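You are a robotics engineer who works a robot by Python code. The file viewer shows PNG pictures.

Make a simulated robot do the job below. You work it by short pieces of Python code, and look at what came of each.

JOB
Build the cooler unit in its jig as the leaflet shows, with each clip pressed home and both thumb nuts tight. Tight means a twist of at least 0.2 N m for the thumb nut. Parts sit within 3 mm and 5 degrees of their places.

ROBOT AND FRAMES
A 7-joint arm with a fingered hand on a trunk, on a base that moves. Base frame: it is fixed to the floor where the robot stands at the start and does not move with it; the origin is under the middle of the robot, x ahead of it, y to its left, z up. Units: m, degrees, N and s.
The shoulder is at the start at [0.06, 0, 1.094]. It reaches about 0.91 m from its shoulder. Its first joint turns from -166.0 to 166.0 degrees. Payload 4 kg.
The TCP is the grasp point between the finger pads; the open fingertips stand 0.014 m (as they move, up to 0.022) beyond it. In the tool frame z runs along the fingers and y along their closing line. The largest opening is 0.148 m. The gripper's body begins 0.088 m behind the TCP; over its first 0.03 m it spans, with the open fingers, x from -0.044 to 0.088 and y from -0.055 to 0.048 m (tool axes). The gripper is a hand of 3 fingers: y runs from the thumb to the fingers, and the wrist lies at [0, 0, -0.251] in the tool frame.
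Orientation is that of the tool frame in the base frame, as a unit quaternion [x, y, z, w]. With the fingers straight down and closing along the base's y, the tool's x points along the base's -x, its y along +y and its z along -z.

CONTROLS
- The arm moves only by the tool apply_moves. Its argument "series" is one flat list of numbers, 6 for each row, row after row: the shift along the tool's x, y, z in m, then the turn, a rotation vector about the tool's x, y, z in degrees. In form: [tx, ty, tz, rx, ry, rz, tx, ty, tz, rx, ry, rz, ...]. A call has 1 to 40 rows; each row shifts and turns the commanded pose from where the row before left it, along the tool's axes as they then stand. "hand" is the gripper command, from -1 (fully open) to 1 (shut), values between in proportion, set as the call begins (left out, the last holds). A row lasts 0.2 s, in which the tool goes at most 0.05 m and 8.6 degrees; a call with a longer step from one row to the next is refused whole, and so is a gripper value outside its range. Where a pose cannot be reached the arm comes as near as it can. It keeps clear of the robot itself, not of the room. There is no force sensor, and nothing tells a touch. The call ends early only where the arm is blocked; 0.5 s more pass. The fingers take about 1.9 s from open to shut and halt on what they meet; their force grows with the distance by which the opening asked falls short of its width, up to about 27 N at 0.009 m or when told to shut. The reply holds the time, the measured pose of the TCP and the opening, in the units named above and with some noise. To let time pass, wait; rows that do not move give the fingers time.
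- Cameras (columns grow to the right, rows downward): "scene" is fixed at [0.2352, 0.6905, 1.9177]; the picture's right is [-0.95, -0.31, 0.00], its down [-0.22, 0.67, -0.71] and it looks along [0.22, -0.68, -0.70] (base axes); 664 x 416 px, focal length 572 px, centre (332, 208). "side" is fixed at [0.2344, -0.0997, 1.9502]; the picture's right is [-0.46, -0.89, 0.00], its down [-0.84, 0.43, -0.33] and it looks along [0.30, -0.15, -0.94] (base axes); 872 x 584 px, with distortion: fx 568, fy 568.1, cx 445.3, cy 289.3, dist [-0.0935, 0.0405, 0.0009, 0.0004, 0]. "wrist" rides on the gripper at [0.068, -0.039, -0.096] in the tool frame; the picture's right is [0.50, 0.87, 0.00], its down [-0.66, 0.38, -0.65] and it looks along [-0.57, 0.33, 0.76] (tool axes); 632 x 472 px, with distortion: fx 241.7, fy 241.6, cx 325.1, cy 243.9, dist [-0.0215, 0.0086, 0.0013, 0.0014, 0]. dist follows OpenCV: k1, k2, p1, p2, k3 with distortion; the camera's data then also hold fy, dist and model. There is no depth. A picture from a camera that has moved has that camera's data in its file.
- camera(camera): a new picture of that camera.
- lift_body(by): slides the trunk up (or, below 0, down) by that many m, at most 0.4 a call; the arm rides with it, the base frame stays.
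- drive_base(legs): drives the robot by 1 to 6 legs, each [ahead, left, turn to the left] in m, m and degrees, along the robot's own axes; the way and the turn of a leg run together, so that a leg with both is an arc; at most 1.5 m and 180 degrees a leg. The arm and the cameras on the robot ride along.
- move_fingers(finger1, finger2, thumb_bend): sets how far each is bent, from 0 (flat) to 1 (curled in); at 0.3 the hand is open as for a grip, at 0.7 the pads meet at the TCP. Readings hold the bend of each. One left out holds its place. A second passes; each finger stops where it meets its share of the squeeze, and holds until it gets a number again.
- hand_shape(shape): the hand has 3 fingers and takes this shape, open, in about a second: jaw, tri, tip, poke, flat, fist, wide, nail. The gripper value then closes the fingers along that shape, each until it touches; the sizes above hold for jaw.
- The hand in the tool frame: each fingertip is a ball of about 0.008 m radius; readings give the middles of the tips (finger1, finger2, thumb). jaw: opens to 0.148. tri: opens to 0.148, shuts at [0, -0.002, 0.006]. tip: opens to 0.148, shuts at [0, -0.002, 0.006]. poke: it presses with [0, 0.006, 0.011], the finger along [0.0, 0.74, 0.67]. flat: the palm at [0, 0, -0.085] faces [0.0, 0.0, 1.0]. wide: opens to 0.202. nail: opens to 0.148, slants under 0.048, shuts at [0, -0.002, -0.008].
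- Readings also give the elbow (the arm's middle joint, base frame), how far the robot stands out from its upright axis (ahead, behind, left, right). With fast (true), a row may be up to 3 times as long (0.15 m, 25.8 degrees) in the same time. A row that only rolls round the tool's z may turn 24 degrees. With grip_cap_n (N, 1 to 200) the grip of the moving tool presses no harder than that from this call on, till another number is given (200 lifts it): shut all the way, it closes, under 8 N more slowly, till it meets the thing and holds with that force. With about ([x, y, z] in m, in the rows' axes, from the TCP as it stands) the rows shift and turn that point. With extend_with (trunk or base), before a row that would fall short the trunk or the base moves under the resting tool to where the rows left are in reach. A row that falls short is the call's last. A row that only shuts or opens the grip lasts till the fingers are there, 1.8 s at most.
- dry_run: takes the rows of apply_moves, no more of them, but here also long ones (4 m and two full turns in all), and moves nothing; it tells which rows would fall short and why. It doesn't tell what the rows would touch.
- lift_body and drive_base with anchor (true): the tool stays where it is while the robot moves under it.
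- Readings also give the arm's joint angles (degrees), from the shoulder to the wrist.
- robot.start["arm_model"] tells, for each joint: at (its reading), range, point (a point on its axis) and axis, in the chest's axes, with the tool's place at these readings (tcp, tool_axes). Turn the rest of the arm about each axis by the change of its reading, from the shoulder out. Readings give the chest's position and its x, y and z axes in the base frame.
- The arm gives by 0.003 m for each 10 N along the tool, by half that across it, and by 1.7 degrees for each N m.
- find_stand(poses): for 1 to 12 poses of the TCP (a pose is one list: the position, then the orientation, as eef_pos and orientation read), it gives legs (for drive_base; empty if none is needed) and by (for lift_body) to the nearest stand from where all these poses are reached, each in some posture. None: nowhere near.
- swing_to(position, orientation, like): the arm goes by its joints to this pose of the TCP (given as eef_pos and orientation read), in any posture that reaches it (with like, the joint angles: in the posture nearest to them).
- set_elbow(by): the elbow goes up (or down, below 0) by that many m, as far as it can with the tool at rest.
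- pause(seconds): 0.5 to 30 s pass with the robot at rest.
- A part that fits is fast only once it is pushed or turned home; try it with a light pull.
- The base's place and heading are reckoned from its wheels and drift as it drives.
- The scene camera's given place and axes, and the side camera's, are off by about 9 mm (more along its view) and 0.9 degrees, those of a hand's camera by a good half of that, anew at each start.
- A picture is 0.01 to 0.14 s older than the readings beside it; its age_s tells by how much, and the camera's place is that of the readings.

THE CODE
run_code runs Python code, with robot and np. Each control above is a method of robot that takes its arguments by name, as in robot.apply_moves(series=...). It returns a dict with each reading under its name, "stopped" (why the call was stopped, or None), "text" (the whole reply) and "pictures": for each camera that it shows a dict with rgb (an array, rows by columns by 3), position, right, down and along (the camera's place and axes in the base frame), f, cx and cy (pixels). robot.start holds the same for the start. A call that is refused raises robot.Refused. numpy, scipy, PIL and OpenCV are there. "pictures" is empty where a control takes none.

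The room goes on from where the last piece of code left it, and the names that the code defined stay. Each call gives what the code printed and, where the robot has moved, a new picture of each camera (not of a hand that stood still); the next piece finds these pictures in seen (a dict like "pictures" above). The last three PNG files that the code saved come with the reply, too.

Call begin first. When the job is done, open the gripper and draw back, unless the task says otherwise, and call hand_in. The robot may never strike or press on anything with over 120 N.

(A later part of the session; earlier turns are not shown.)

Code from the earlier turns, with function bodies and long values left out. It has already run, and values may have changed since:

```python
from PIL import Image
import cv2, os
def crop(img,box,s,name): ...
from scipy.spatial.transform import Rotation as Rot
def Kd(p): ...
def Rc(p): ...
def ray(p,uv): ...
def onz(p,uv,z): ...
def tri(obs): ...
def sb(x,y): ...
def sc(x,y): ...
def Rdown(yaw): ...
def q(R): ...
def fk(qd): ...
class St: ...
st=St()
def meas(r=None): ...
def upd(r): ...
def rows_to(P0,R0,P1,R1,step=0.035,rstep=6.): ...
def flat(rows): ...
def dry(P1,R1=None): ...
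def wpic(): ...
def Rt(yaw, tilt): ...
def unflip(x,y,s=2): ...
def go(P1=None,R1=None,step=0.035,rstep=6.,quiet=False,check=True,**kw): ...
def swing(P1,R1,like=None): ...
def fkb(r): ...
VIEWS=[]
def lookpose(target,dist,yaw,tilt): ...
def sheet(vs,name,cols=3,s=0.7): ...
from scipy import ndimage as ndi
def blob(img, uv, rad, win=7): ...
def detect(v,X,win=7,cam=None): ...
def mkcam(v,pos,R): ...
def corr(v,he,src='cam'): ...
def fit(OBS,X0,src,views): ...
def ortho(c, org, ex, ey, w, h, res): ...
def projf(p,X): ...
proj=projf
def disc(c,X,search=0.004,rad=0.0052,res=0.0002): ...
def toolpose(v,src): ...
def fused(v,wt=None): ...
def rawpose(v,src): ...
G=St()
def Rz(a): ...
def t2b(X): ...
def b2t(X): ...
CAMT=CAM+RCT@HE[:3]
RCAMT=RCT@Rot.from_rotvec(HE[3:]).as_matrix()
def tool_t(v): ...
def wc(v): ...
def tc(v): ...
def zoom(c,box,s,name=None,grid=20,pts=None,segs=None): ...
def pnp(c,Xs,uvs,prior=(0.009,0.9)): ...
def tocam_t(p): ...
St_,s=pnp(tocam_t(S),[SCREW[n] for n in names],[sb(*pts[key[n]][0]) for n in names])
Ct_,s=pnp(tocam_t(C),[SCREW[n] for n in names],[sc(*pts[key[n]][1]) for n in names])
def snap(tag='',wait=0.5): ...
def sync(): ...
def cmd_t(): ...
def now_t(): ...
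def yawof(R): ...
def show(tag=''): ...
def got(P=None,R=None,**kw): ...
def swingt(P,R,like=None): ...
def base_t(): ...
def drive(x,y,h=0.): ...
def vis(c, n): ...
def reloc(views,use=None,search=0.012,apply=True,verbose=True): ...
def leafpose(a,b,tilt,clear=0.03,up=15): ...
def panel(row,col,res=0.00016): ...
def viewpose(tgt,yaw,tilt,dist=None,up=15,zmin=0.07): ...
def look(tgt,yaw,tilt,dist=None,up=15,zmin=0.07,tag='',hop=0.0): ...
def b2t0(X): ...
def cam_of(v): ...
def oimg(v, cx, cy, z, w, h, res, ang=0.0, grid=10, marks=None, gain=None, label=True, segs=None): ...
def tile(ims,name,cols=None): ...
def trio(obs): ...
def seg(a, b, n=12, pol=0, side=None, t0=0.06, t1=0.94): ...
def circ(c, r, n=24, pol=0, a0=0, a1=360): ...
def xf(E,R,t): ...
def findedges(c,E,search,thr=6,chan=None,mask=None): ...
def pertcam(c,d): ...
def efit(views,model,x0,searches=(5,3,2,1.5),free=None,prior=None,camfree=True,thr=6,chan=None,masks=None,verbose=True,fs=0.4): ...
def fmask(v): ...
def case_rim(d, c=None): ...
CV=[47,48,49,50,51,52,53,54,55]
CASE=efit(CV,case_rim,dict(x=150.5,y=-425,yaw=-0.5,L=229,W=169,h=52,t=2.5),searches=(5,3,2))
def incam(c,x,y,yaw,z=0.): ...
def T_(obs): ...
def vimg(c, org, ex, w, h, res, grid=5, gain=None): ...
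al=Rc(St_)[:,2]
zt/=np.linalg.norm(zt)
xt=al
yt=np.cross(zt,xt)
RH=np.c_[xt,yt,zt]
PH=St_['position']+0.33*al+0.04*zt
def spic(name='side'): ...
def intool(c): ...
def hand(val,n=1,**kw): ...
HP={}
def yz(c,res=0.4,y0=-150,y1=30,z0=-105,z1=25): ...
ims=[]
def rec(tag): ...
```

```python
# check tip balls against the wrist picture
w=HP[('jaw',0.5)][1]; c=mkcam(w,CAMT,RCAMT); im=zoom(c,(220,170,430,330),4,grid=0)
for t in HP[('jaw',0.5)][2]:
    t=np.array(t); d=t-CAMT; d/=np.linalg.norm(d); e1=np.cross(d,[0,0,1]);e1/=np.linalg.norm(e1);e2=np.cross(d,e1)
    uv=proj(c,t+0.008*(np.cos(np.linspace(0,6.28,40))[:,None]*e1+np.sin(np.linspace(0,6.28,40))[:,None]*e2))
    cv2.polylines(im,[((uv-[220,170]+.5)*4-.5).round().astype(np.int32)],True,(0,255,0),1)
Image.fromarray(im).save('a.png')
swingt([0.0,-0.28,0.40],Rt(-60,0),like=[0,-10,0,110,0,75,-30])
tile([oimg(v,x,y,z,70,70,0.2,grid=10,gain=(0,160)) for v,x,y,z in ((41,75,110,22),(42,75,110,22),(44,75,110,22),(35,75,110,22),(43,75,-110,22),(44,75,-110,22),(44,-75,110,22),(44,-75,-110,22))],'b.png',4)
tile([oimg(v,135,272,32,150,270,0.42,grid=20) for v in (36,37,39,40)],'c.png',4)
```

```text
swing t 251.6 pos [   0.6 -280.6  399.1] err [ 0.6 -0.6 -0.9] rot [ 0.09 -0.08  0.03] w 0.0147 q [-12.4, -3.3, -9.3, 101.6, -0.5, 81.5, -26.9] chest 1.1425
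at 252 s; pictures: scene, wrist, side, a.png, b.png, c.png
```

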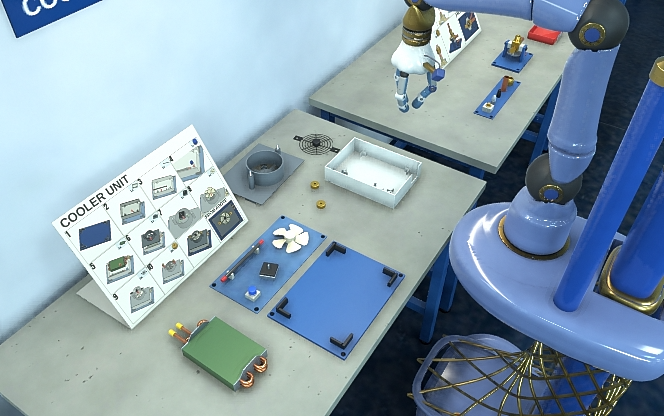

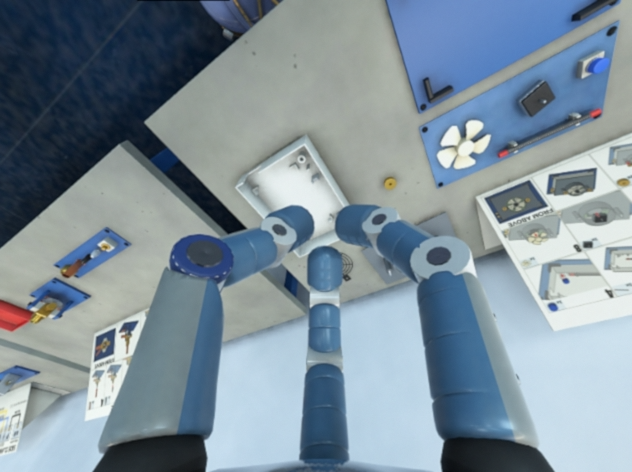

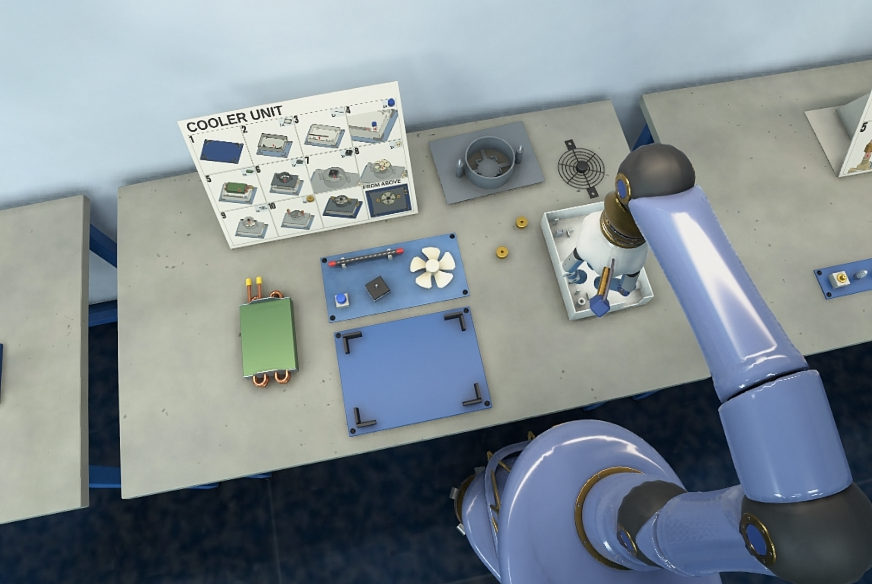

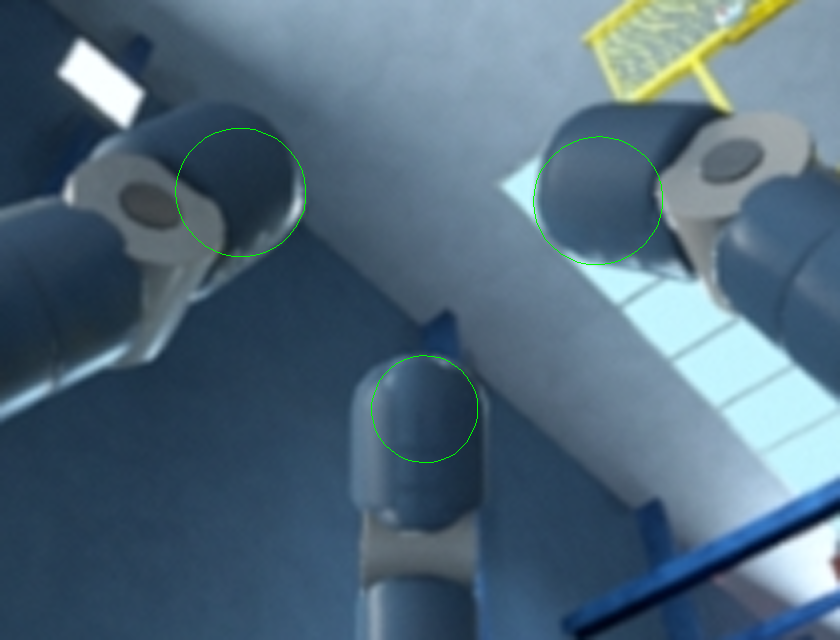

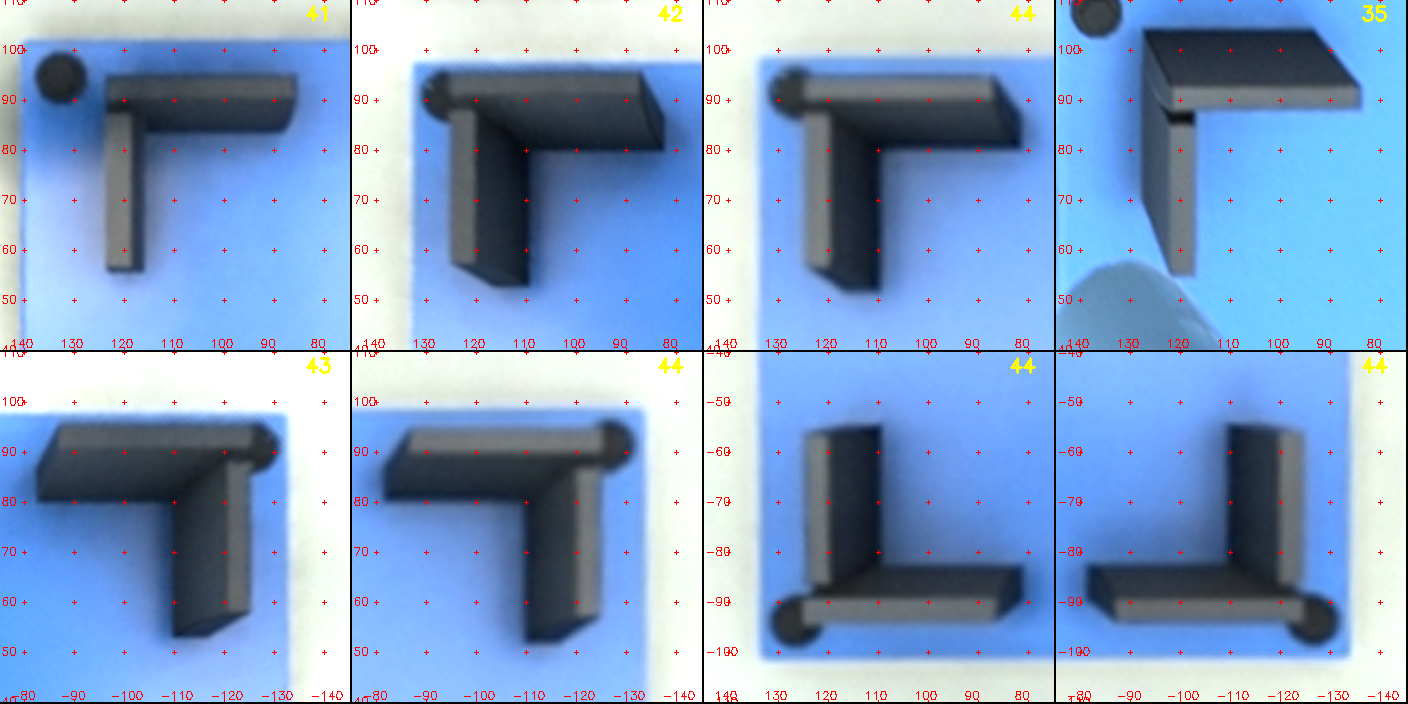

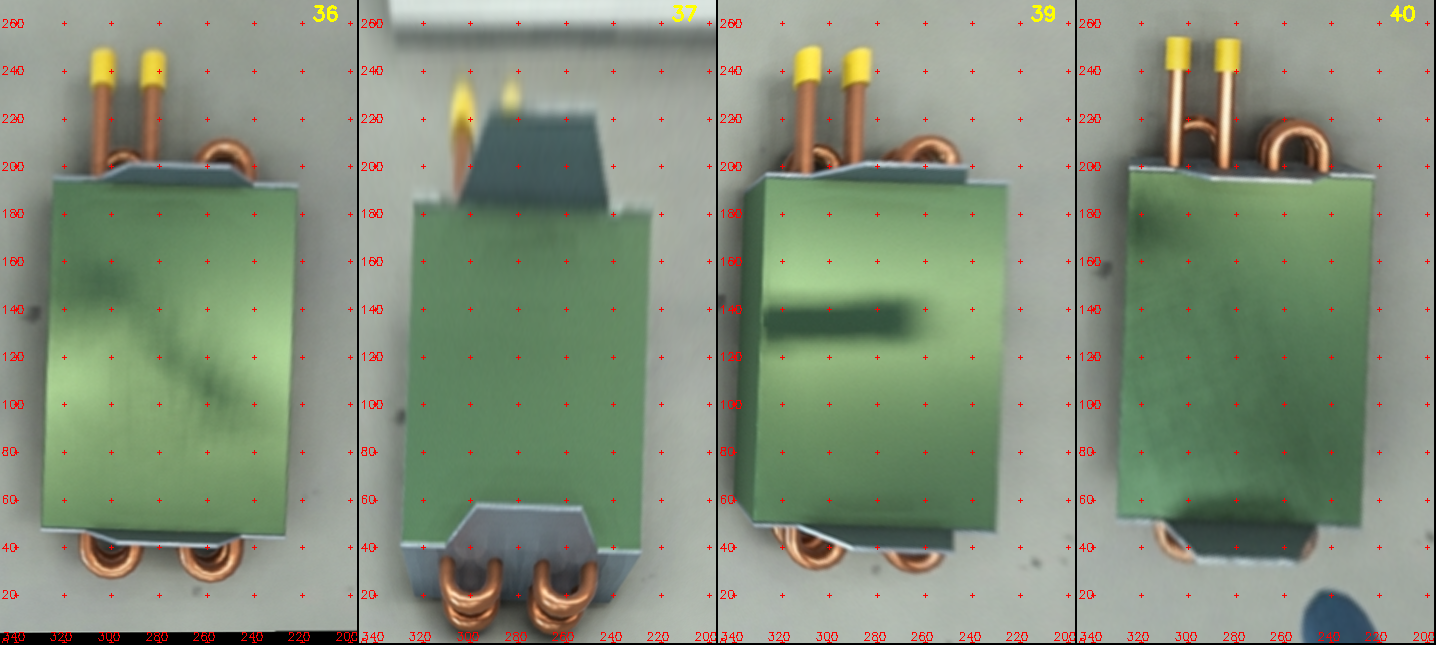

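```python
def tips(): return np.array(st.r['fingertips'])*1e3
def showtips(tag=''):
    t=tips(); print(tag,'w',st.r['grip_width'],'r',np.round(np.hypot(t[:,0],t[:,1]),1),'tips',np.round(t,1).tolist())
def mm(P=None,R=None,**kw): return got(None if P is None else np.array(P,float)/1e3,R,**kw)
def cur(): 
    p,R=cmd_t(); return p*1e3,R
def rel(d,**kw): return mm(cur()[0]+np.array(d,float),**kw)
upd(robot.hand_shape(shape='wide')); hand(-0.25); showtips()
Pg=np.array([CASE['x'],CASE['y'],0])+Rz(CASE['yaw'])@np.array([-18,0,41.])
Rg=Rdown(-90+CASE['yaw'])
mm(Pg+[0,0,100],Rg); mm(Pg+[0,0,30],step=0.02); mm(Pg,step=0.008)
v=snap('in case')
for val in (-0.40,-0.46,-0.52,-0.6):
    hand(val); upd(robot.pause(seconds=0.5)); showtips(val); show()
```

```text
w 0.1263 r [70.7 70.1 70.7] tips [[60.7, 36.3, 6.3], [-60.7, 35.0, 5.8], [0.1, -70.7, 6.3]]
 t 257.0 pos [ 132.8 -427.4  141.5] err [-0.6 -1.7  0.5] rot [ 0.1  -0.02 -0.  ] w 0.1265 q [3.9, 36.3, -15.7, 95.5, 12.2, 49.9, -25.3] chest 1.1425
 t 258.2 pos [ 132.9 -428.1   69.8] err [-0.5 -2.4 -1.2] rot [ 0.01 -0.06  0.06] w 0.1265 q [5.7, 43.8, -13.3, 96.8, 14.1, 41.0, -26.9] chest 1.1425
 t 259.4 pos [ 134.6 -426.5   40. ] err [ 1.2 -0.8 -1. ] rot [ 0.04 -0.17  0.07] w 0.1265 q [6.3, 47.3, -12.2, 96.4, 14.9, 37.7, -27.3] chest 1.1425
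-0.4 w 0.1423 r [77.6 78.6 79.1] tips [[67.1, 38.9, 6.0], [-67.7, 39.9, 6.0], [0.0, -79.1, 6.4]]
 t 261.1 pos [ 133.8 -427.2   39.8] err [ 0.4 -1.5 -1.2] rot [ 0.05 -0.1   0.04] w 0.1423 q [6.4, 47.3, -12.2, 96.5, 14.8, 37.7, -27.3] chest 1.1425
-0.46 w 0.1476 r [82.  81.8 82. ] tips [[71.0, 41.0, 6.5], [-70.8, 41.0, 5.7], [0.2, -82.0, 5.7]]
 t 262.2 pos [ 133.8 -427.2   39.8] err [ 0.4 -1.5 -1.2] rot [ 0.05 -0.1   0.04] w 0.1476 q [6.4, 47.3, -12.2, 96.5, 14.8, 37.7, -27.3] chest 1.1425
-0.52 w 0.1516 r [84.9 83.7 85.3] tips [[73.1, 43.2, 4.0], [-72.1, 42.6, 4.8], [0.8, -85.3, 4.6]]
 t 264.1 pos [ 133.9 -426.5   39.8] err [ 0.5 -0.8 -1.2] rot [ 0.07 -0.12  0.14] w 0.1516 q [6.3, 47.3, -12.2, 96.5, 14.8, 37.7, -27.3] chest 1.1425
-0.6 w 0.1574 r [84.4 84.5 86.9] tips [[72.9, 42.6, 4.0], [-73.1, 42.4, 4.9], [0.0, -86.9, 1.9]]
 t 268.3 pos [ 134.6 -427.1   39.8] err [ 1.3 -1.5 -1.2] rot [-0.22 -0.45  0.14] w 0.1574 q [6.2, 47.2, -12.3, 96.7, 14.8, 37.2, -27.3] chest 1.1425
at 268 s; pictures: scene, wrist, side
```

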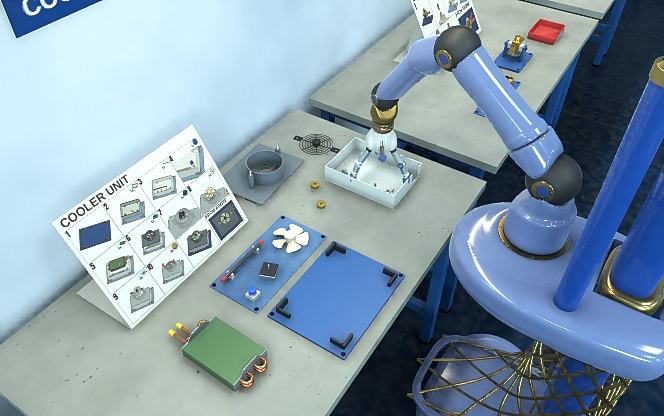

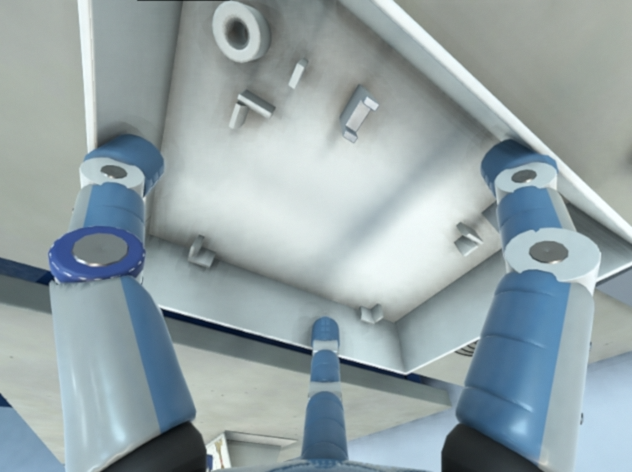

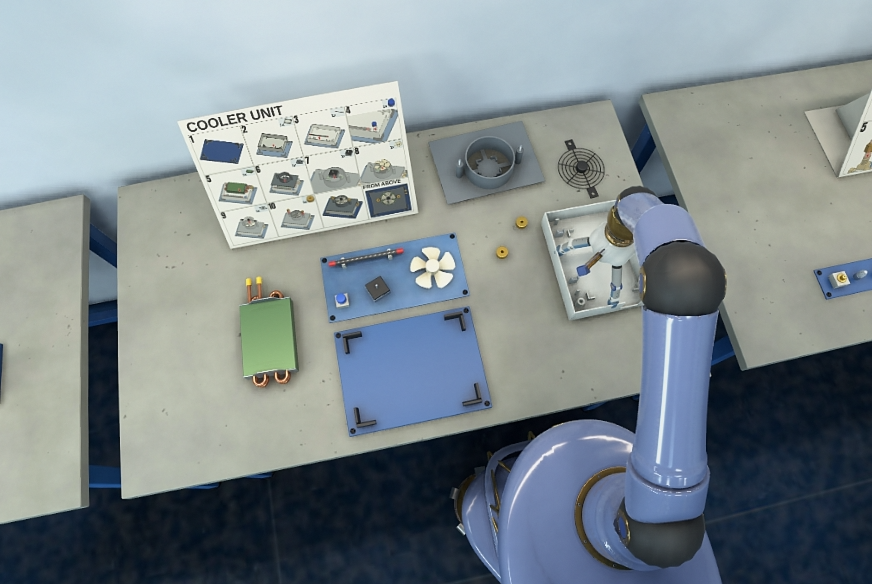

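```python
hand(-0.68); upd(robot.pause(seconds=0.5)); showtips(); show()
v0=snap('case held on table')
rel([0,0,10],step=0.003); v1=snap('case lifted'); showtips()
tile([v0['rgb'],v1['rgb']],'a.png')
```

```text
w 0.1529 r [88.5 82.1 86.5] tips [[76.4, 44.6, 3.0], [-69.6, 43.6, 8.5], [-0.1, -86.5, 1.1]]
 t 274.3 pos [ 133.4 -428.1   41.2] err [ 0.1 -2.5  0.2] rot [-0.33 -0.36 -0.  ] w 0.1529 q [6.1, 47.1, -12.5, 96.7, 14.7, 37.4, -27.1] chest 1.1425
 t 276.1 pos [ 133.5 -427.3   48.7] err [ 0.1 -1.7 -2.3] rot [ 0.   -0.05  0.07] w 0.1525 q [6.2, 46.2, -12.5, 96.7, 14.5, 38.6, -27.1] chest 1.1424
 w 0.152 r [85.4 83.  89.7] tips [[74.2, 42.2, 5.9], [-72.1, 41.2, 6.7], [-0.2, -89.7, 1.6]]
at 277 s; pictures: scene, wrist, side, a.png
```

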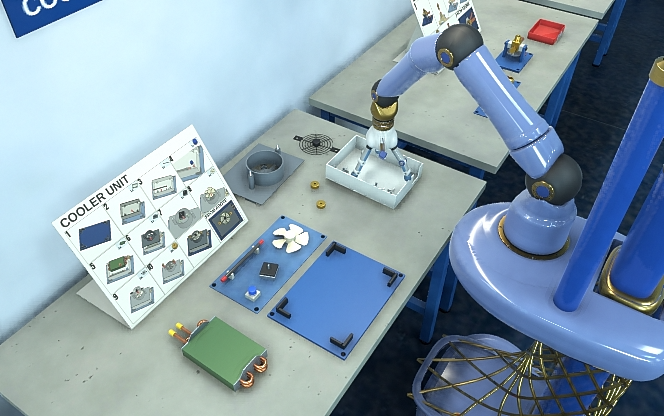

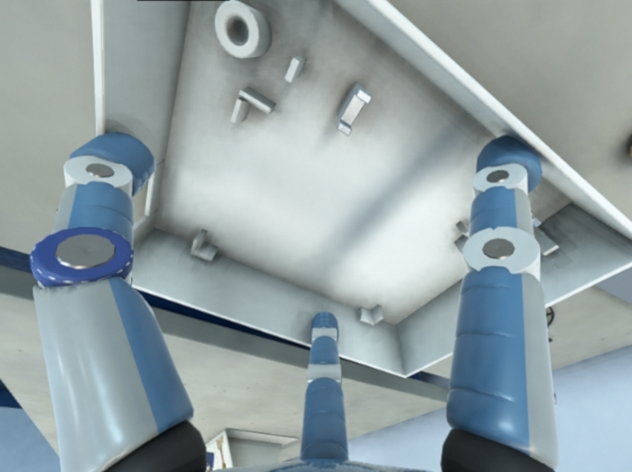

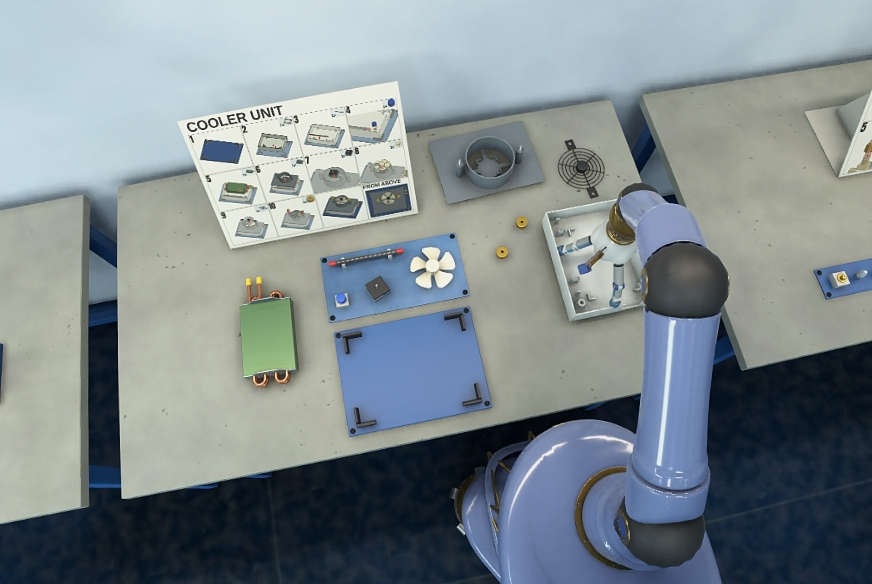

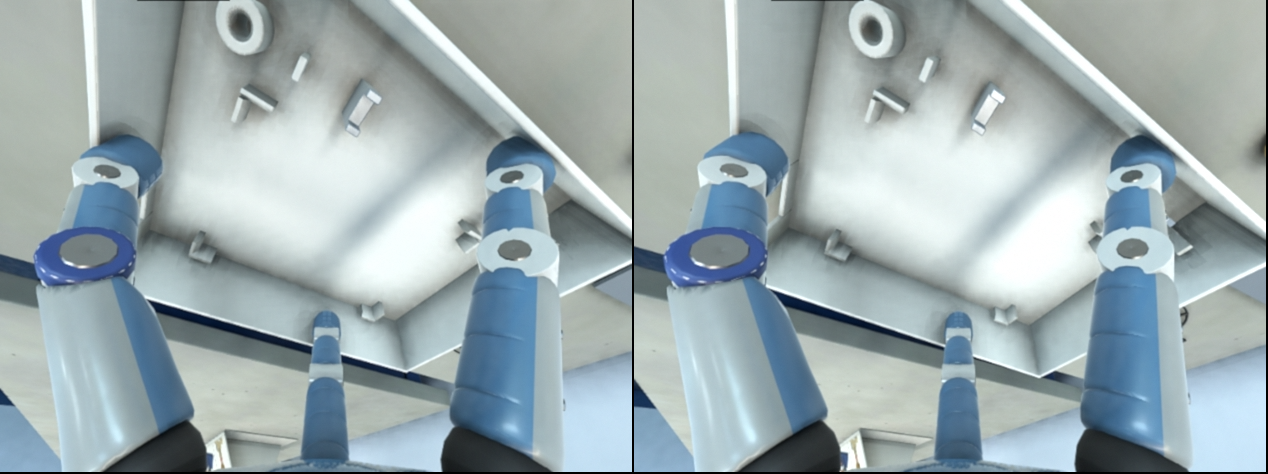

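```python
def bluemask(c,dil=3):
    im=c['rgb'].astype(int); m=(im[...,2]-im[...,0]>45)
    return ndi.binary_dilation(ndi.binary_opening(m,iterations=1),iterations=dil)
def Rxyz(d): return Rot.from_euler('xyz',[d.get('rx',0),d.get('ry',0),d['yaw']],degrees=True).as_matrix()
def pose_of(d): return Rxyz(d),np.array([d['x'],d['y'],d.get('z',0)])
def case_m(d,c=None):
    L,Wd,h,t=114.5,84.5,52.2,2.7; E=[]
    for off,pol in((0,1),(t,-1)):
        l,w=L-off,Wd-off
        E+=[seg((-l,w,h),(l,w,h),30,pol,(0,-1,0)),seg((-l,-w,h),(l,-w,h),24,pol,(0,1,0)),seg((l,-w,h),(l,w,h),20,pol,(-1,0,0)),seg((-l,-20,h),(-l,w,h),16,pol,(1,0,0))]
    E+=[circ((-85.7,55.7,26.6),8.1,16,1),circ((-85.7,55.7,26.6),3.9,12,-1)]
    return xf(np.vstack(E),*pose_of(d))
def overlay(c,E,name=None,box=None,s=2):
    c=cam_of(c); return zoom(c,box or (0,0,c['rgb'].shape[1],c['rgb'].shape[0]),s,name,grid=0,segs=[((e[:3]-e[3:6]*.6)/1e3,(e[:3]+e[3:6]*.6)/1e3) for e in E])
P6=['x','y','z','rx','ry','yaw']
d0=dict(x=CASE['x'],y=CASE['y'],z=0,rx=0,ry=0,yaw=CASE['yaw'])
for vv,z in ((v,0),(v0,0),(v1,7)):
    d=efit([vv['id']],case_m,dict(d0,z=z),searches=(10,6,4,2),masks=[bluemask(vv)])
for i in range(3):
    v2=snap(wait=2); showtips(); d=efit([v2['id']],case_m,d,searches=(6,4,2),masks=[bluemask(v2)])
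overlay(v2['id'],case_m(d),'a.png');
```

```text
{'x': (151.18, 0.09), 'y': (-425.88, 0.07), 'z': (-1.73, 0.09), 'rx': (-0.14, 0.09), 'ry': (0.03, 0.08), 'yaw': (0.64, 0.04)} [(56, 148, 0.4)]
{'x': (149.84, 0.08), 'y': (-424.21, 0.06), 'z': (-1.62, 0.08), 'rx': (-0.21, 0.08), 'ry': (-0.08, 0.08), 'yaw': (-0.1, 0.04)} [(57, 135, 0.38)]
{'x': (149.79, 0.09), 'y': (-426.29, 0.06), 'z': (4.22, 0.09), 'rx': (-0.51, 0.09), 'ry': (-2.7, 0.09), 'yaw': (0.31, 0.04)} [(58, 138, 0.33)]
 w 0.1522 r [85.4 84.9 88.4] tips [[73.6, 43.4, 5.8], [-73.6, 42.3, 7.0], [0.2, -88.4, 1.3]]
{'x': (150.27, 0.09), 'y': (-426.9, 0.06), 'z': (4.36, 0.08), 'rx': (-0.68, 0.08), 'ry': (-2.57, 0.08), 'yaw': (0.37, 0.04)} [(59, 141, 0.33)]
 w 0.1515 r [84.4 84.9 88.4] tips [[73.1, 42.2, 6.3], [-73.6, 42.3, 7.0], [0.2, -88.4, 1.3]]
{'x': (149.94, 0.09), 'y': (-427.09, 0.06), 'z': (3.71, 0.08), 'rx': (-0.75, 0.08), 'ry': (-2.46, 0.08), 'yaw': (0.39, 0.04)} [(60, 141, 0.34)]
 w 0.1526 r [84.  83.9 89.5] tips [[72.6, 42.2, 6.7], [-72.9, 41.5, 6.8], [0.2, -89.5, 0.0]]
{'x': (149.34, 0.09), 'y': (-427.28, 0.06), 'z': (4.04, 0.08), 'rx': (-0.78, 0.08), 'ry': (-2.18, 0.08), 'yaw': (0.39, 0.04)} [(61, 143, 0.32)]
at 286 s; pictures: scene, wrist, side, a.png
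```

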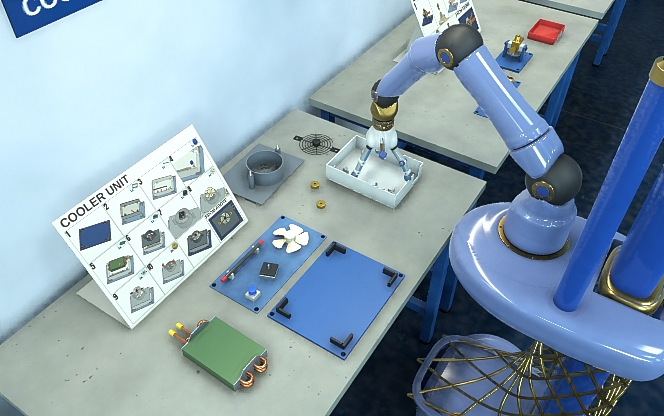

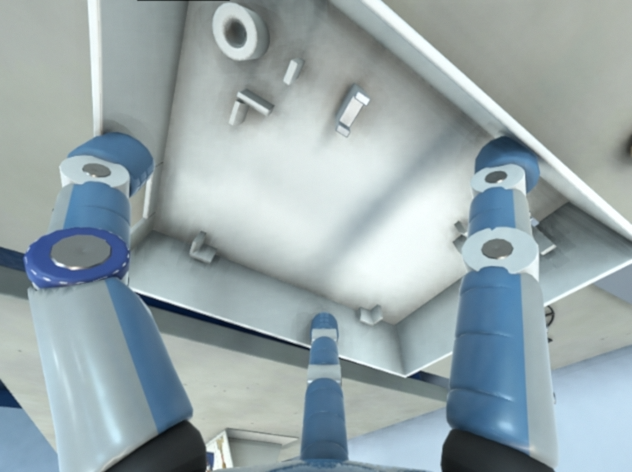

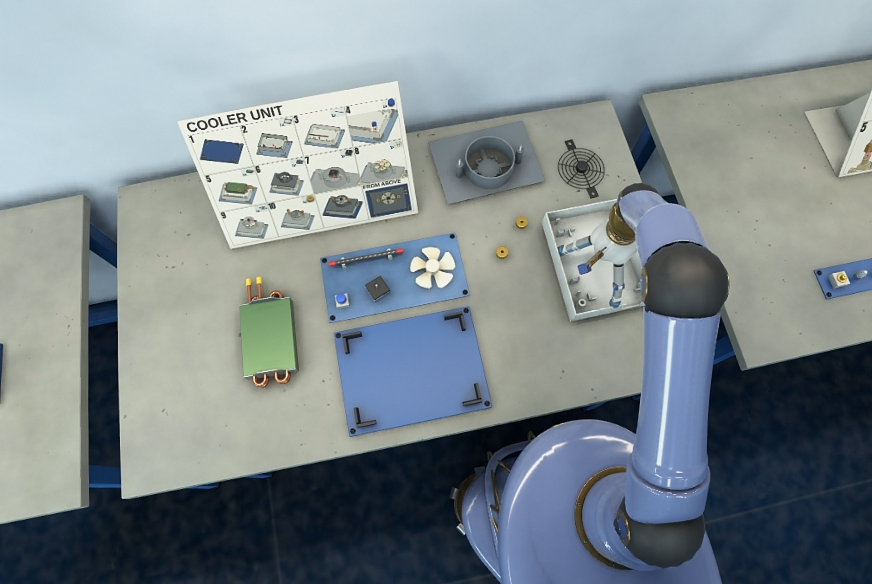

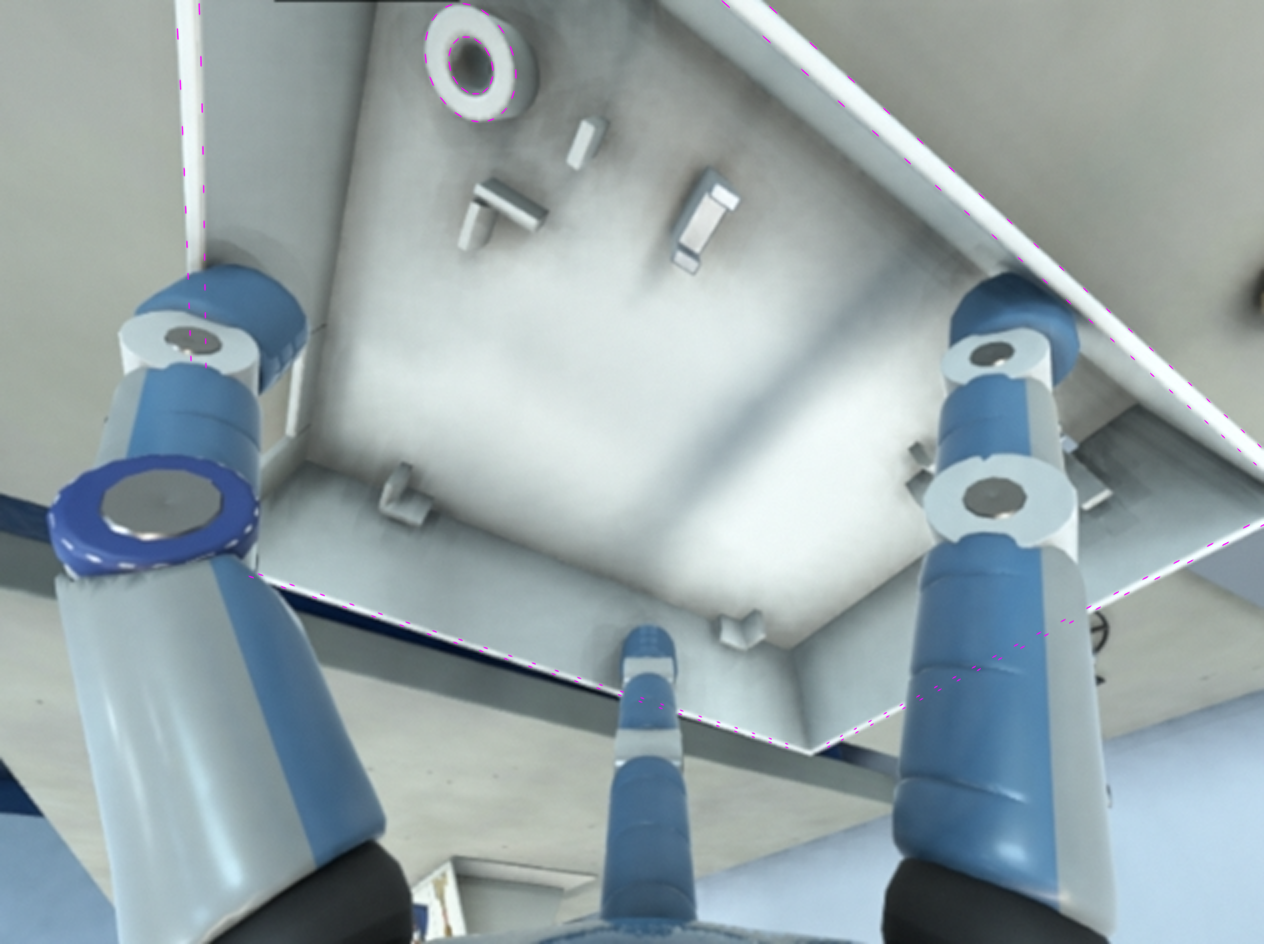

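```python
rel([0,0,-8],step=0.003)
hand(-0.35); upd(robot.pause(seconds=1)); showtips()
v3=snap()
def case_f(d,c=None):
    L,Wd,h,t=d['L']/2,d['W']/2,d['h'],d['t']; E=[]
    for off,pol in((0,1),(t,-1)):
        l,w=L-off,Wd-off
        E+=[seg((-l,w,h),(l,w,h),30,pol,(0,-1,0)),seg((-l,-w,h),(l,-w,h),24,pol,(0,1,0)),seg((l,-w,h),(l,w,h),20,pol,(-1,0,0)),seg((-l,-20,h),(-l,w,h),16,pol,(1,0,0))]
    E+=[circ((d['sa'],d['sb'],d['sz']),d['so'],16,1),circ((d['sa'],d['sb'],d['sz']),d['si'],12,-1)]
    return xf(np.vstack(E),*pose_of(d))
vs=CV+[56]
CASE=efit(vs,case_f,dict(CASE,sa=-85.7,sb=55.7,sz=26.6,so=8.1,si=3.9),searches=(3,2),masks=[bluemask(VIEWS[i]) for i in vs])
CG={k:CASE[k] for k in('L','W','h','t','sa','sb','sz','so','si')}
def case_m(d,c=None): return case_f(dict(CG,**d))
d=efit([v3['id']],case_m,d0,searches=(10,6,4,2),masks=[bluemask(v3)])
```

```text
t 288.7 pos [ 134.4 -427.    41.8] err [ 1.  -1.4 -1.2] rot [ 0.32 -0.03  0.12] w 0.1507 q [6.6, 47.2, -12.0, 96.2, 14.8, 38.2, -27.4] chest 1.1425
 w 0.1363 r [75.7 76.  76. ] tips [[65.6, 37.7, 6.0], [-65.7, 38.3, 5.9], [0.7, -76.0, 5.5]]
{'x': (151.43, 0.19), 'y': (-425.56, 0.2), 'yaw': (0.64, 0.03), 'L': (229.47, 0.55), 'W': (169.65, 0.42), 'h': (51.47, 0.41), 't': (2.68, 0.03), 'sa': (-85.82, 0.22), 'sb': (55.87, 0.16), 'sz': (26.09, 0.5), 'so': (7.93, 0.05), 'si': (3.98, 0.07)} [(47, 208, 0.09), (48, 202, 0.13), (49, 114, 0.13), (50, 98, 0.11), (51, 121, 0.15), (52, 60, 0.21), (53, 72, 0.07), (54, 116, 0.15), (55, 165, 0.14), (56, 147, 0.41)]
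{'x': (149.26, 0.09), 'y': (-425.9, 0.06), 'z': (-1.02, 0.1), 'rx': (-0.13, 0.09), 'ry': (-0.03, 0.08), 'yaw': (0.15, 0.04)} [(62, 146, 0.35)]
at 291 s; pictures: scene, wrist, side
```

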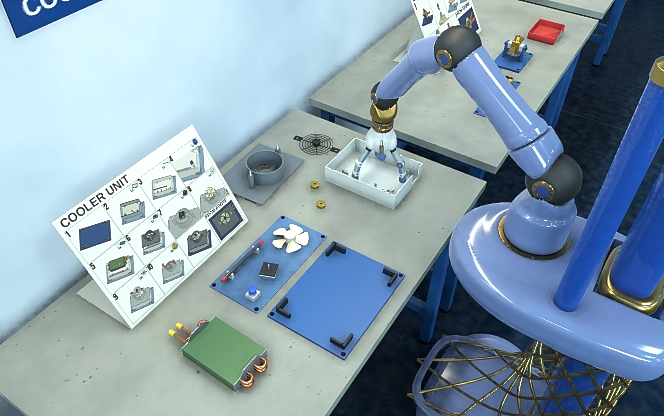

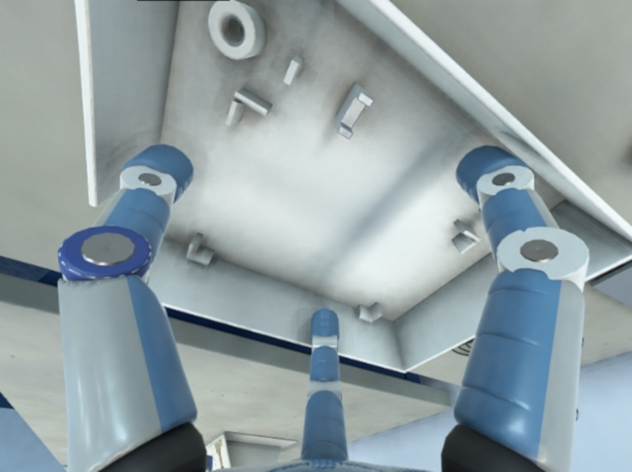

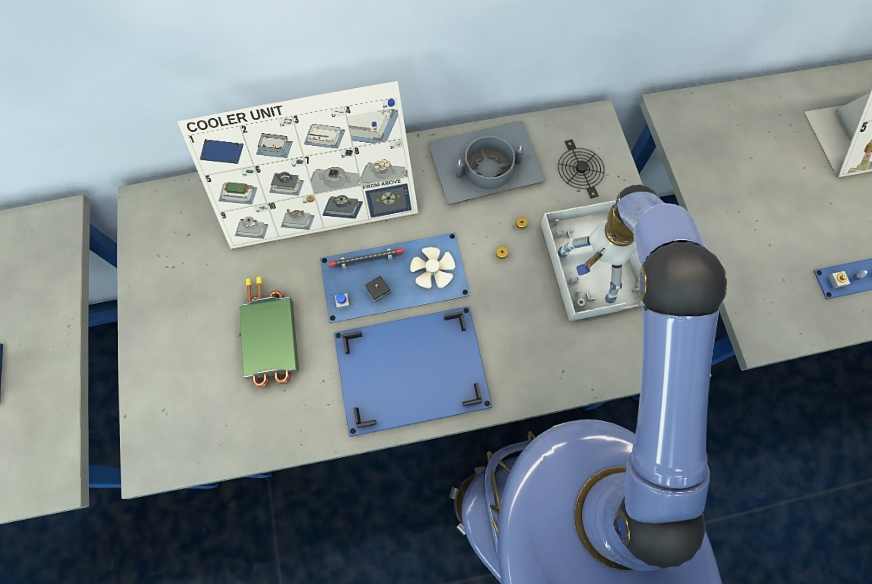

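```python
Pg=np.array([d['x'],d['y'],0])+Rz(d['yaw'])@np.array([-19.5,1.0,26.])
mm(Pg,Rdown(-90+d['yaw']),step=0.004)
hand(-0.48); showtips()
hand(-0.62); showtips(); show()
v0=snap(); d=efit([v0['id']],case_m,d,searches=(10,6,4,2),masks=[bluemask(v0)])
rel([0,0,14],step=0.003); 
for i in range(3):
    v2=snap(wait=1.0); showtips(); d=efit([v2['id']],case_m,dict(d,z=10) if i==0 else d,searches=(14,8,4,2),masks=[bluemask(v2)])
```

```text
t 292.2 pos [ 131.1 -426.5   24.5] err [ 1.4 -1.5 -1.5] rot [ 0.02 -0.11  0.01] w 0.1363 q [6.7, 48.9, -11.7, 96.9, 15.3, 35.6, -27.2] chest 1.1425
 w 0.147 r [83.7 82.3 82.8] tips [[72.5, 41.9, 6.1], [-71.7, 40.5, 6.6], [0.4, -82.8, 4.5]]
 w 0.1572 r [85.6 84.8 85.6] tips [[72.3, 45.8, 2.1], [-71.9, 44.9, 3.7], [0.1, -85.6, 3.7]]
 t 295.3 pos [ 130.4 -426.4   24.1] err [ 0.7 -1.4 -1.9] rot [ 0.01  0.15 -0.04] w 0.1572 q [6.6, 49.0, -11.8, 96.8, 15.2, 35.9, -27.0] chest 1.1424
{'x': (148.85, 0.08), 'y': (-425.51, 0.05), 'z': (-1.36, 0.08), 'rx': (-0.17, 0.08), 'ry': (-0.08, 0.06), 'yaw': (0.42, 0.04)} [(63, 125, 0.33)]
 t 297.4 pos [ 131.1 -426.7   37.3] err [ 1.3 -1.7 -2.7] rot [ 0.02 -0.07  0.02] w 0.1532 q [6.4, 47.3, -12.1, 97.1, 14.8, 37.1, -26.8] chest 1.1424
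 w 0.1508 r [85.5 84.  88.1] tips [[74.2, 42.4, 6.1], [-72.2, 42.9, 6.7], [0.2, -88.1, 2.2]]
{'x': (148.52, 0.09), 'y': (-425.92, 0.05), 'z': (8.78, 0.08), 'rx': (0.1, 0.07), 'ry': (-4.66, 0.07), 'yaw': (0.01, 0.04)} [(64, 124, 0.32)]
 w 0.1591 r [84.1 85.1 88.1] tips [[71.8, 43.8, 2.7], [-73.5, 42.8, 4.4], [0.2, -88.1, 2.2]]
{'x': (149.09, 0.1), 'y': (-426.5, 0.06), 'z': (8.61, 0.1), 'rx': (0.01, 0.09), 'ry': (-4.85, 0.07), 'yaw': (0.78, 0.05)} [(65, 120, 0.34)]
 w 0.152 r [85.3 85.7 88.1] tips [[73.0, 44.2, 6.3], [-73.1, 44.7, 5.9], [0.2, -88.1, 2.2]]
{'x': (148.78, 0.09), 'y': (-427.07, 0.06), 'z': (7.61, 0.08), 'rx': (-0.06, 0.08), 'ry': (-4.36, 0.07), 'yaw': (0.76, 0.04)} [(66, 124, 0.35)]
at 301 s; pictures: scene, wrist, side
```

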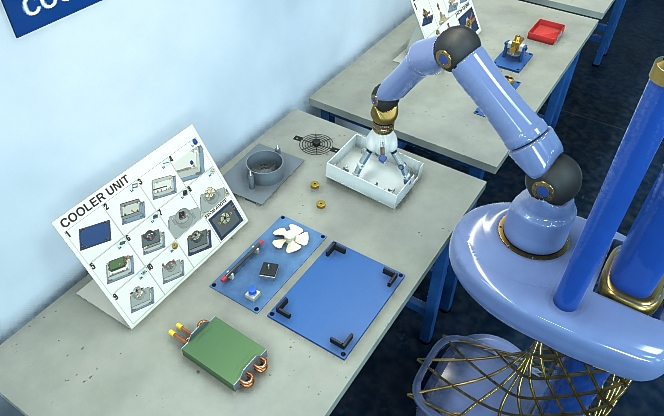

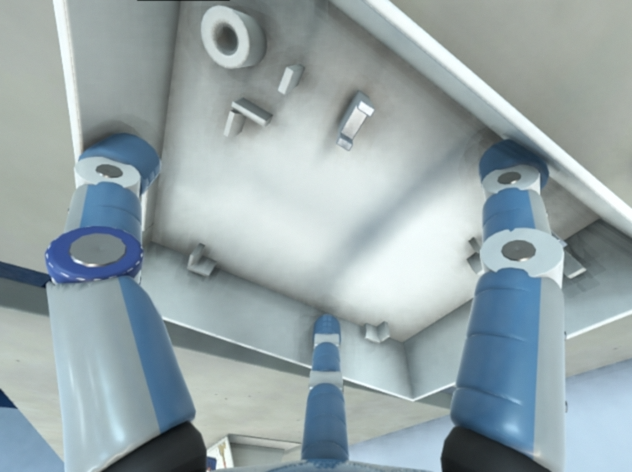

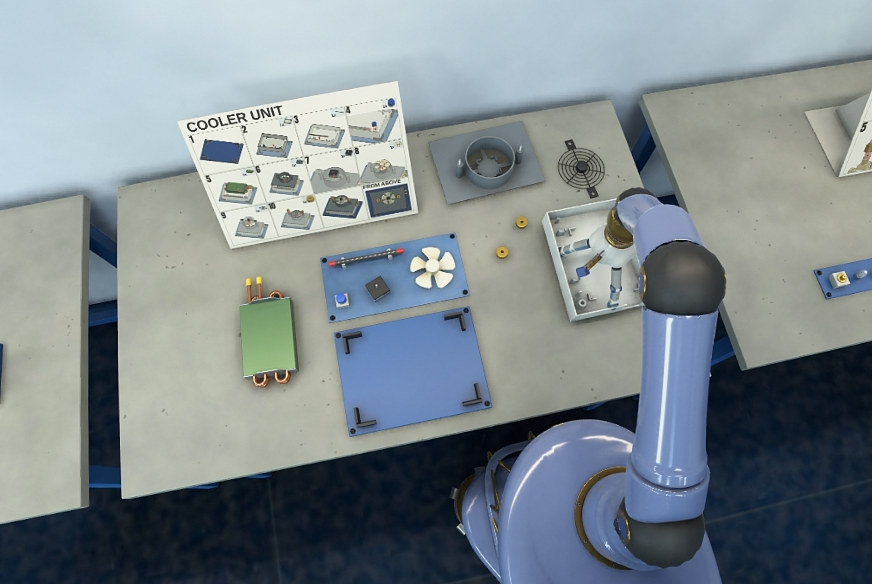

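```python
rel([0,0,-12],step=0.003)
hand(-0.25); upd(robot.pause(seconds=0.5)); showtips()
rel([0,0,45],step=0.01)
v3=snap(); d=efit([v3['id']],case_m,dict(d,z=-1,ry=0,rx=0),searches=(10,6,4,2),masks=[bluemask(v3)])
Pg=np.array([d['x'],d['y'],0])+Rz(d['yaw'])@np.array([0,-23,35.])
mm(Pg+[0,0,45],Rdown(-180+d['yaw']))
hand(-0.45); showtips()
mm(Pg,step=0.006)
v3=snap(); d=efit([v3['id']],case_m,d,searches=(10,6,4,2),masks=[bluemask(v3)])
for b in (0.2,0.12):
    upd(robot.move_fingers(finger1=b,finger2=b,thumb_bend=b)); showtips(b)
for i in range(4):
    upd(robot.pause(seconds=0.6)); showtips()
```

```text
t 304.6 pos [ 129.4 -426.9   25.5] err [-0.3 -1.9 -2.5] rot [-0.11  0.03  0.06] w 0.1384 q [6.6, 48.6, -11.8, 97.2, 15.0, 35.7, -27.0] chest 1.1424
 w 0.1249 r [70.3 70.4 71. ] tips [[61.2, 34.5, 6.6], [-61.2, 34.7, 6.1], [-0.1, -71.0, 5.9]]
 t 308.0 pos [ 131.  -425.7   72.9] err [ 1.3 -0.8 -0.1] rot [ 0.01 -0.23  0.12] w 0.1249 q [4.5, 43.2, -14.6, 97.7, 15.4, 40.8, -27.3] chest 1.1432
{'x': (151.18, 0.19), 'y': (-428.08, 0.11), 'z': (-4.53, 0.17), 'rx': (-2.9, 0.17), 'ry': (0.05, 0.11), 'yaw': (1.36, 0.05)} [(67, 108, 0.13)]
 t 311.8 pos [ 151.9 -452.5   79.2] err [ 0.2 -1.5 -0.8] rot [ 0.22  0.06 -0.12] w 0.1249 q [-5.4, 50.8, -34.1, 89.6, 34.5, 50.6, 47.3] chest 1.1432
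 w 0.1463 r [80.2 81.2 81.3] tips [[69.1, 40.8, 6.1], [-70.8, 39.8, 6.3], [-0.1, -81.3, 6.0]]
 t 314.6 pos [ 152.2 -452.    33.9] err [ 0.4 -0.9 -1.1] rot [0.15 0.04 0.08] w 0.1468 q [-3.7, 55.3, -31.3, 89.4, 36.7, 46.0, 45.7] chest 1.1432
{'x': (132.41, 0.52), 'y': (-428.91, 0.82), 'z': (-8.54, 0.51), 'rx': (-9.2, 0.6), 'ry': (2.22, 0.38), 'yaw': (-1.44, 0.44)} [(68, 47, 0.24)]
0.2 w 0.1474 r [93.6 94.2 94. ] tips [[81.0, 46.9, -0.6], [-81.6, 47.1, 0.3], [0.4, -94.0, -0.2]]
0.12 w 0.1585 r [103.9 103.   96.8] tips [[89.9, 52.0, -4.8], [-89.0, 51.8, -5.2], [0.0, -96.8, -3.1]]
 w 0.1585 r [103.8 102.2  95.6] tips [[89.4, 52.7, -4.8], [-88.9, 50.5, -5.9], [0.5, -95.6, -3.3]]
 w 0.1585 r [103.8 102.2  95.6] tips [[89.4, 52.7, -4.8], [-88.9, 50.5, -5.9], [0.5, -95.6, -3.3]]
 w 0.1585 r [103.8 102.2  95.6] tips [[89.4, 52.7, -4.8], [-88.9, 50.5, -5.9], [0.5, -95.6, -3.3]]
 w 0.1585 r [103.8 102.2  95.6] tips [[89.4, 52.7, -4.8], [-88.9, 50.5, -5.9], [0.5, -95.6, -3.3]]
at 320 s; pictures: scene, wrist, side
```

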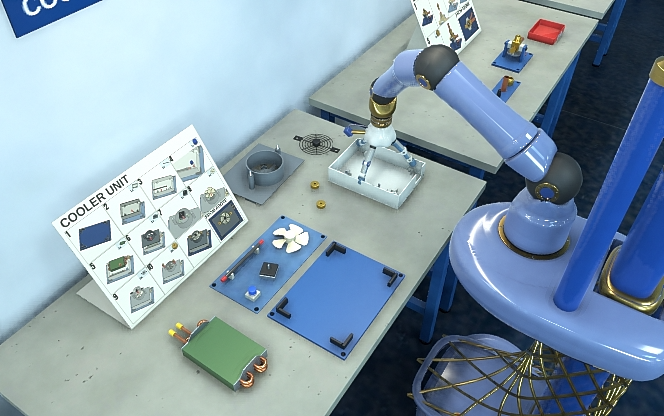

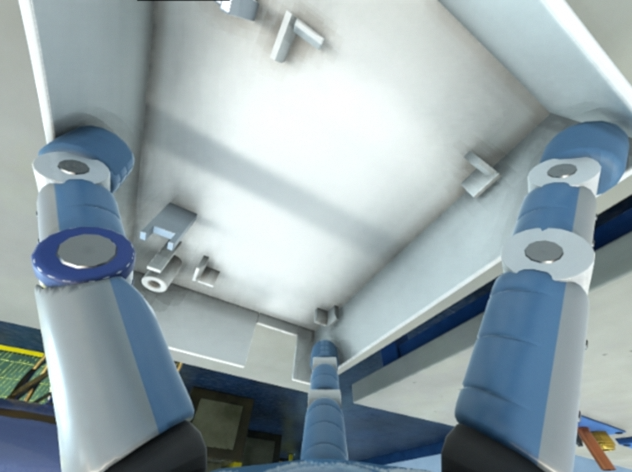

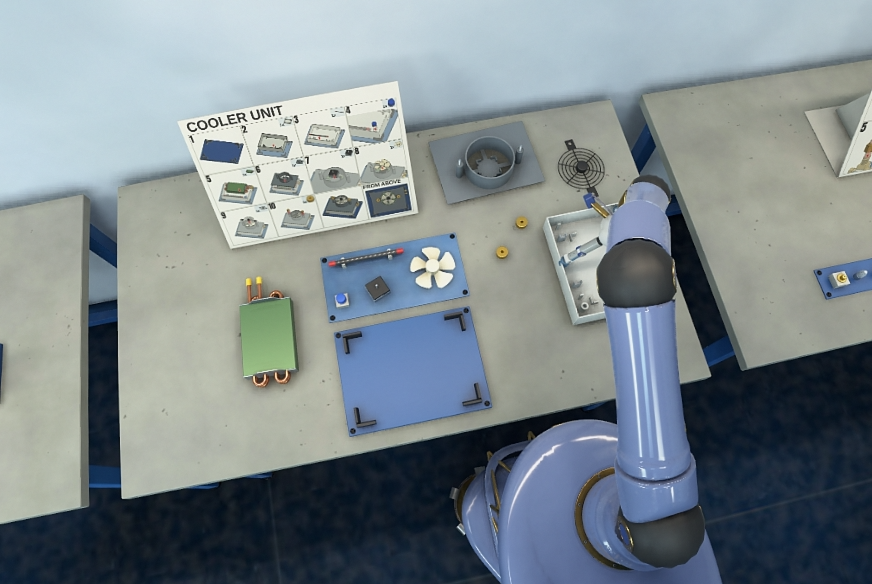

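```python
def gridinit(c,model,d,ranges,mask=None):
    c=cam_of(c); g=ndi.gaussian_filter(c['rgb'].astype(np.float32).mean(2),1.5); gy,gx=np.gradient(g)
    mag=ndi.gaussian_filter(np.minimum(np.hypot(gx,gy),15),1.0)
    if mask is not None: mag=np.where(mask,np.mean(mag),mag)
    import itertools
    best=[]
    for vals in itertools.product(*ranges.values()):
        dd=dict(d); 
        for k,x in zip(ranges,vals): dd[k]=d[k]+x
        uv=proj(c,model(dd,c)[:,:3]/1e3); best.append((ndi.map_coordinates(mag,[uv[:,1],uv[:,0]],order=1,cval=0).sum(),dd))
    return max(best,key=lambda b:b[0])[1]
dd=dict(x=145,y=-428,z=-1,rx=0,ry=0,yaw=0.5)
for i in (67,68):
    d=gridinit(i,case_m,dd,dict(x=np.arange(-14,14,1.5),y=np.arange(-9,9,1.5),yaw=np.arange(-3,3.1,1)),bluemask(VIEWS[i]))
    d=efit([i],case_m,d,searches=(4,3,2),masks=[bluemask(VIEWS[i])])
v0=snap(); d=gridinit(v0['id'],case_m,d,dict(x=np.arange(-6,6,1.5),y=np.arange(-9,9,1.5),yaw=np.arange(-3,3.1,1)),bluemask(v0))
d=efit([v0['id']],case_m,d,searches=(4,3,2),masks=[bluemask(v0)])
overlay(v0['id'],case_m(d),'a.png',s=1.5);
```

```text
{'x': (141.31, 0.08), 'y': (-426.61, 0.09), 'z': (-1.17, 0.11), 'rx': (-0.14, 0.11), 'ry': (0.02, 0.1), 'yaw': (1.37, 0.04)} [(67, 165, 0.24)]
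{'x': (140.3, 0.11), 'y': (-427.03, 0.23), 'z': (-1.79, 0.11), 'rx': (-0.07, 0.39), 'ry': (0.07, 0.05), 'yaw': (1.3, 0.05)} [(68, 100, 0.19)]
{'x': (140.45, 0.09), 'y': (-430.41, 0.1), 'z': (0.04, 0.07), 'rx': (-0.8, 0.16), 'ry': (0.07, 0.07), 'yaw': (0.95, 0.08)} [(69, 95, 0.26)]
at 320 s; pictures: scene, wrist, side, a.png
```

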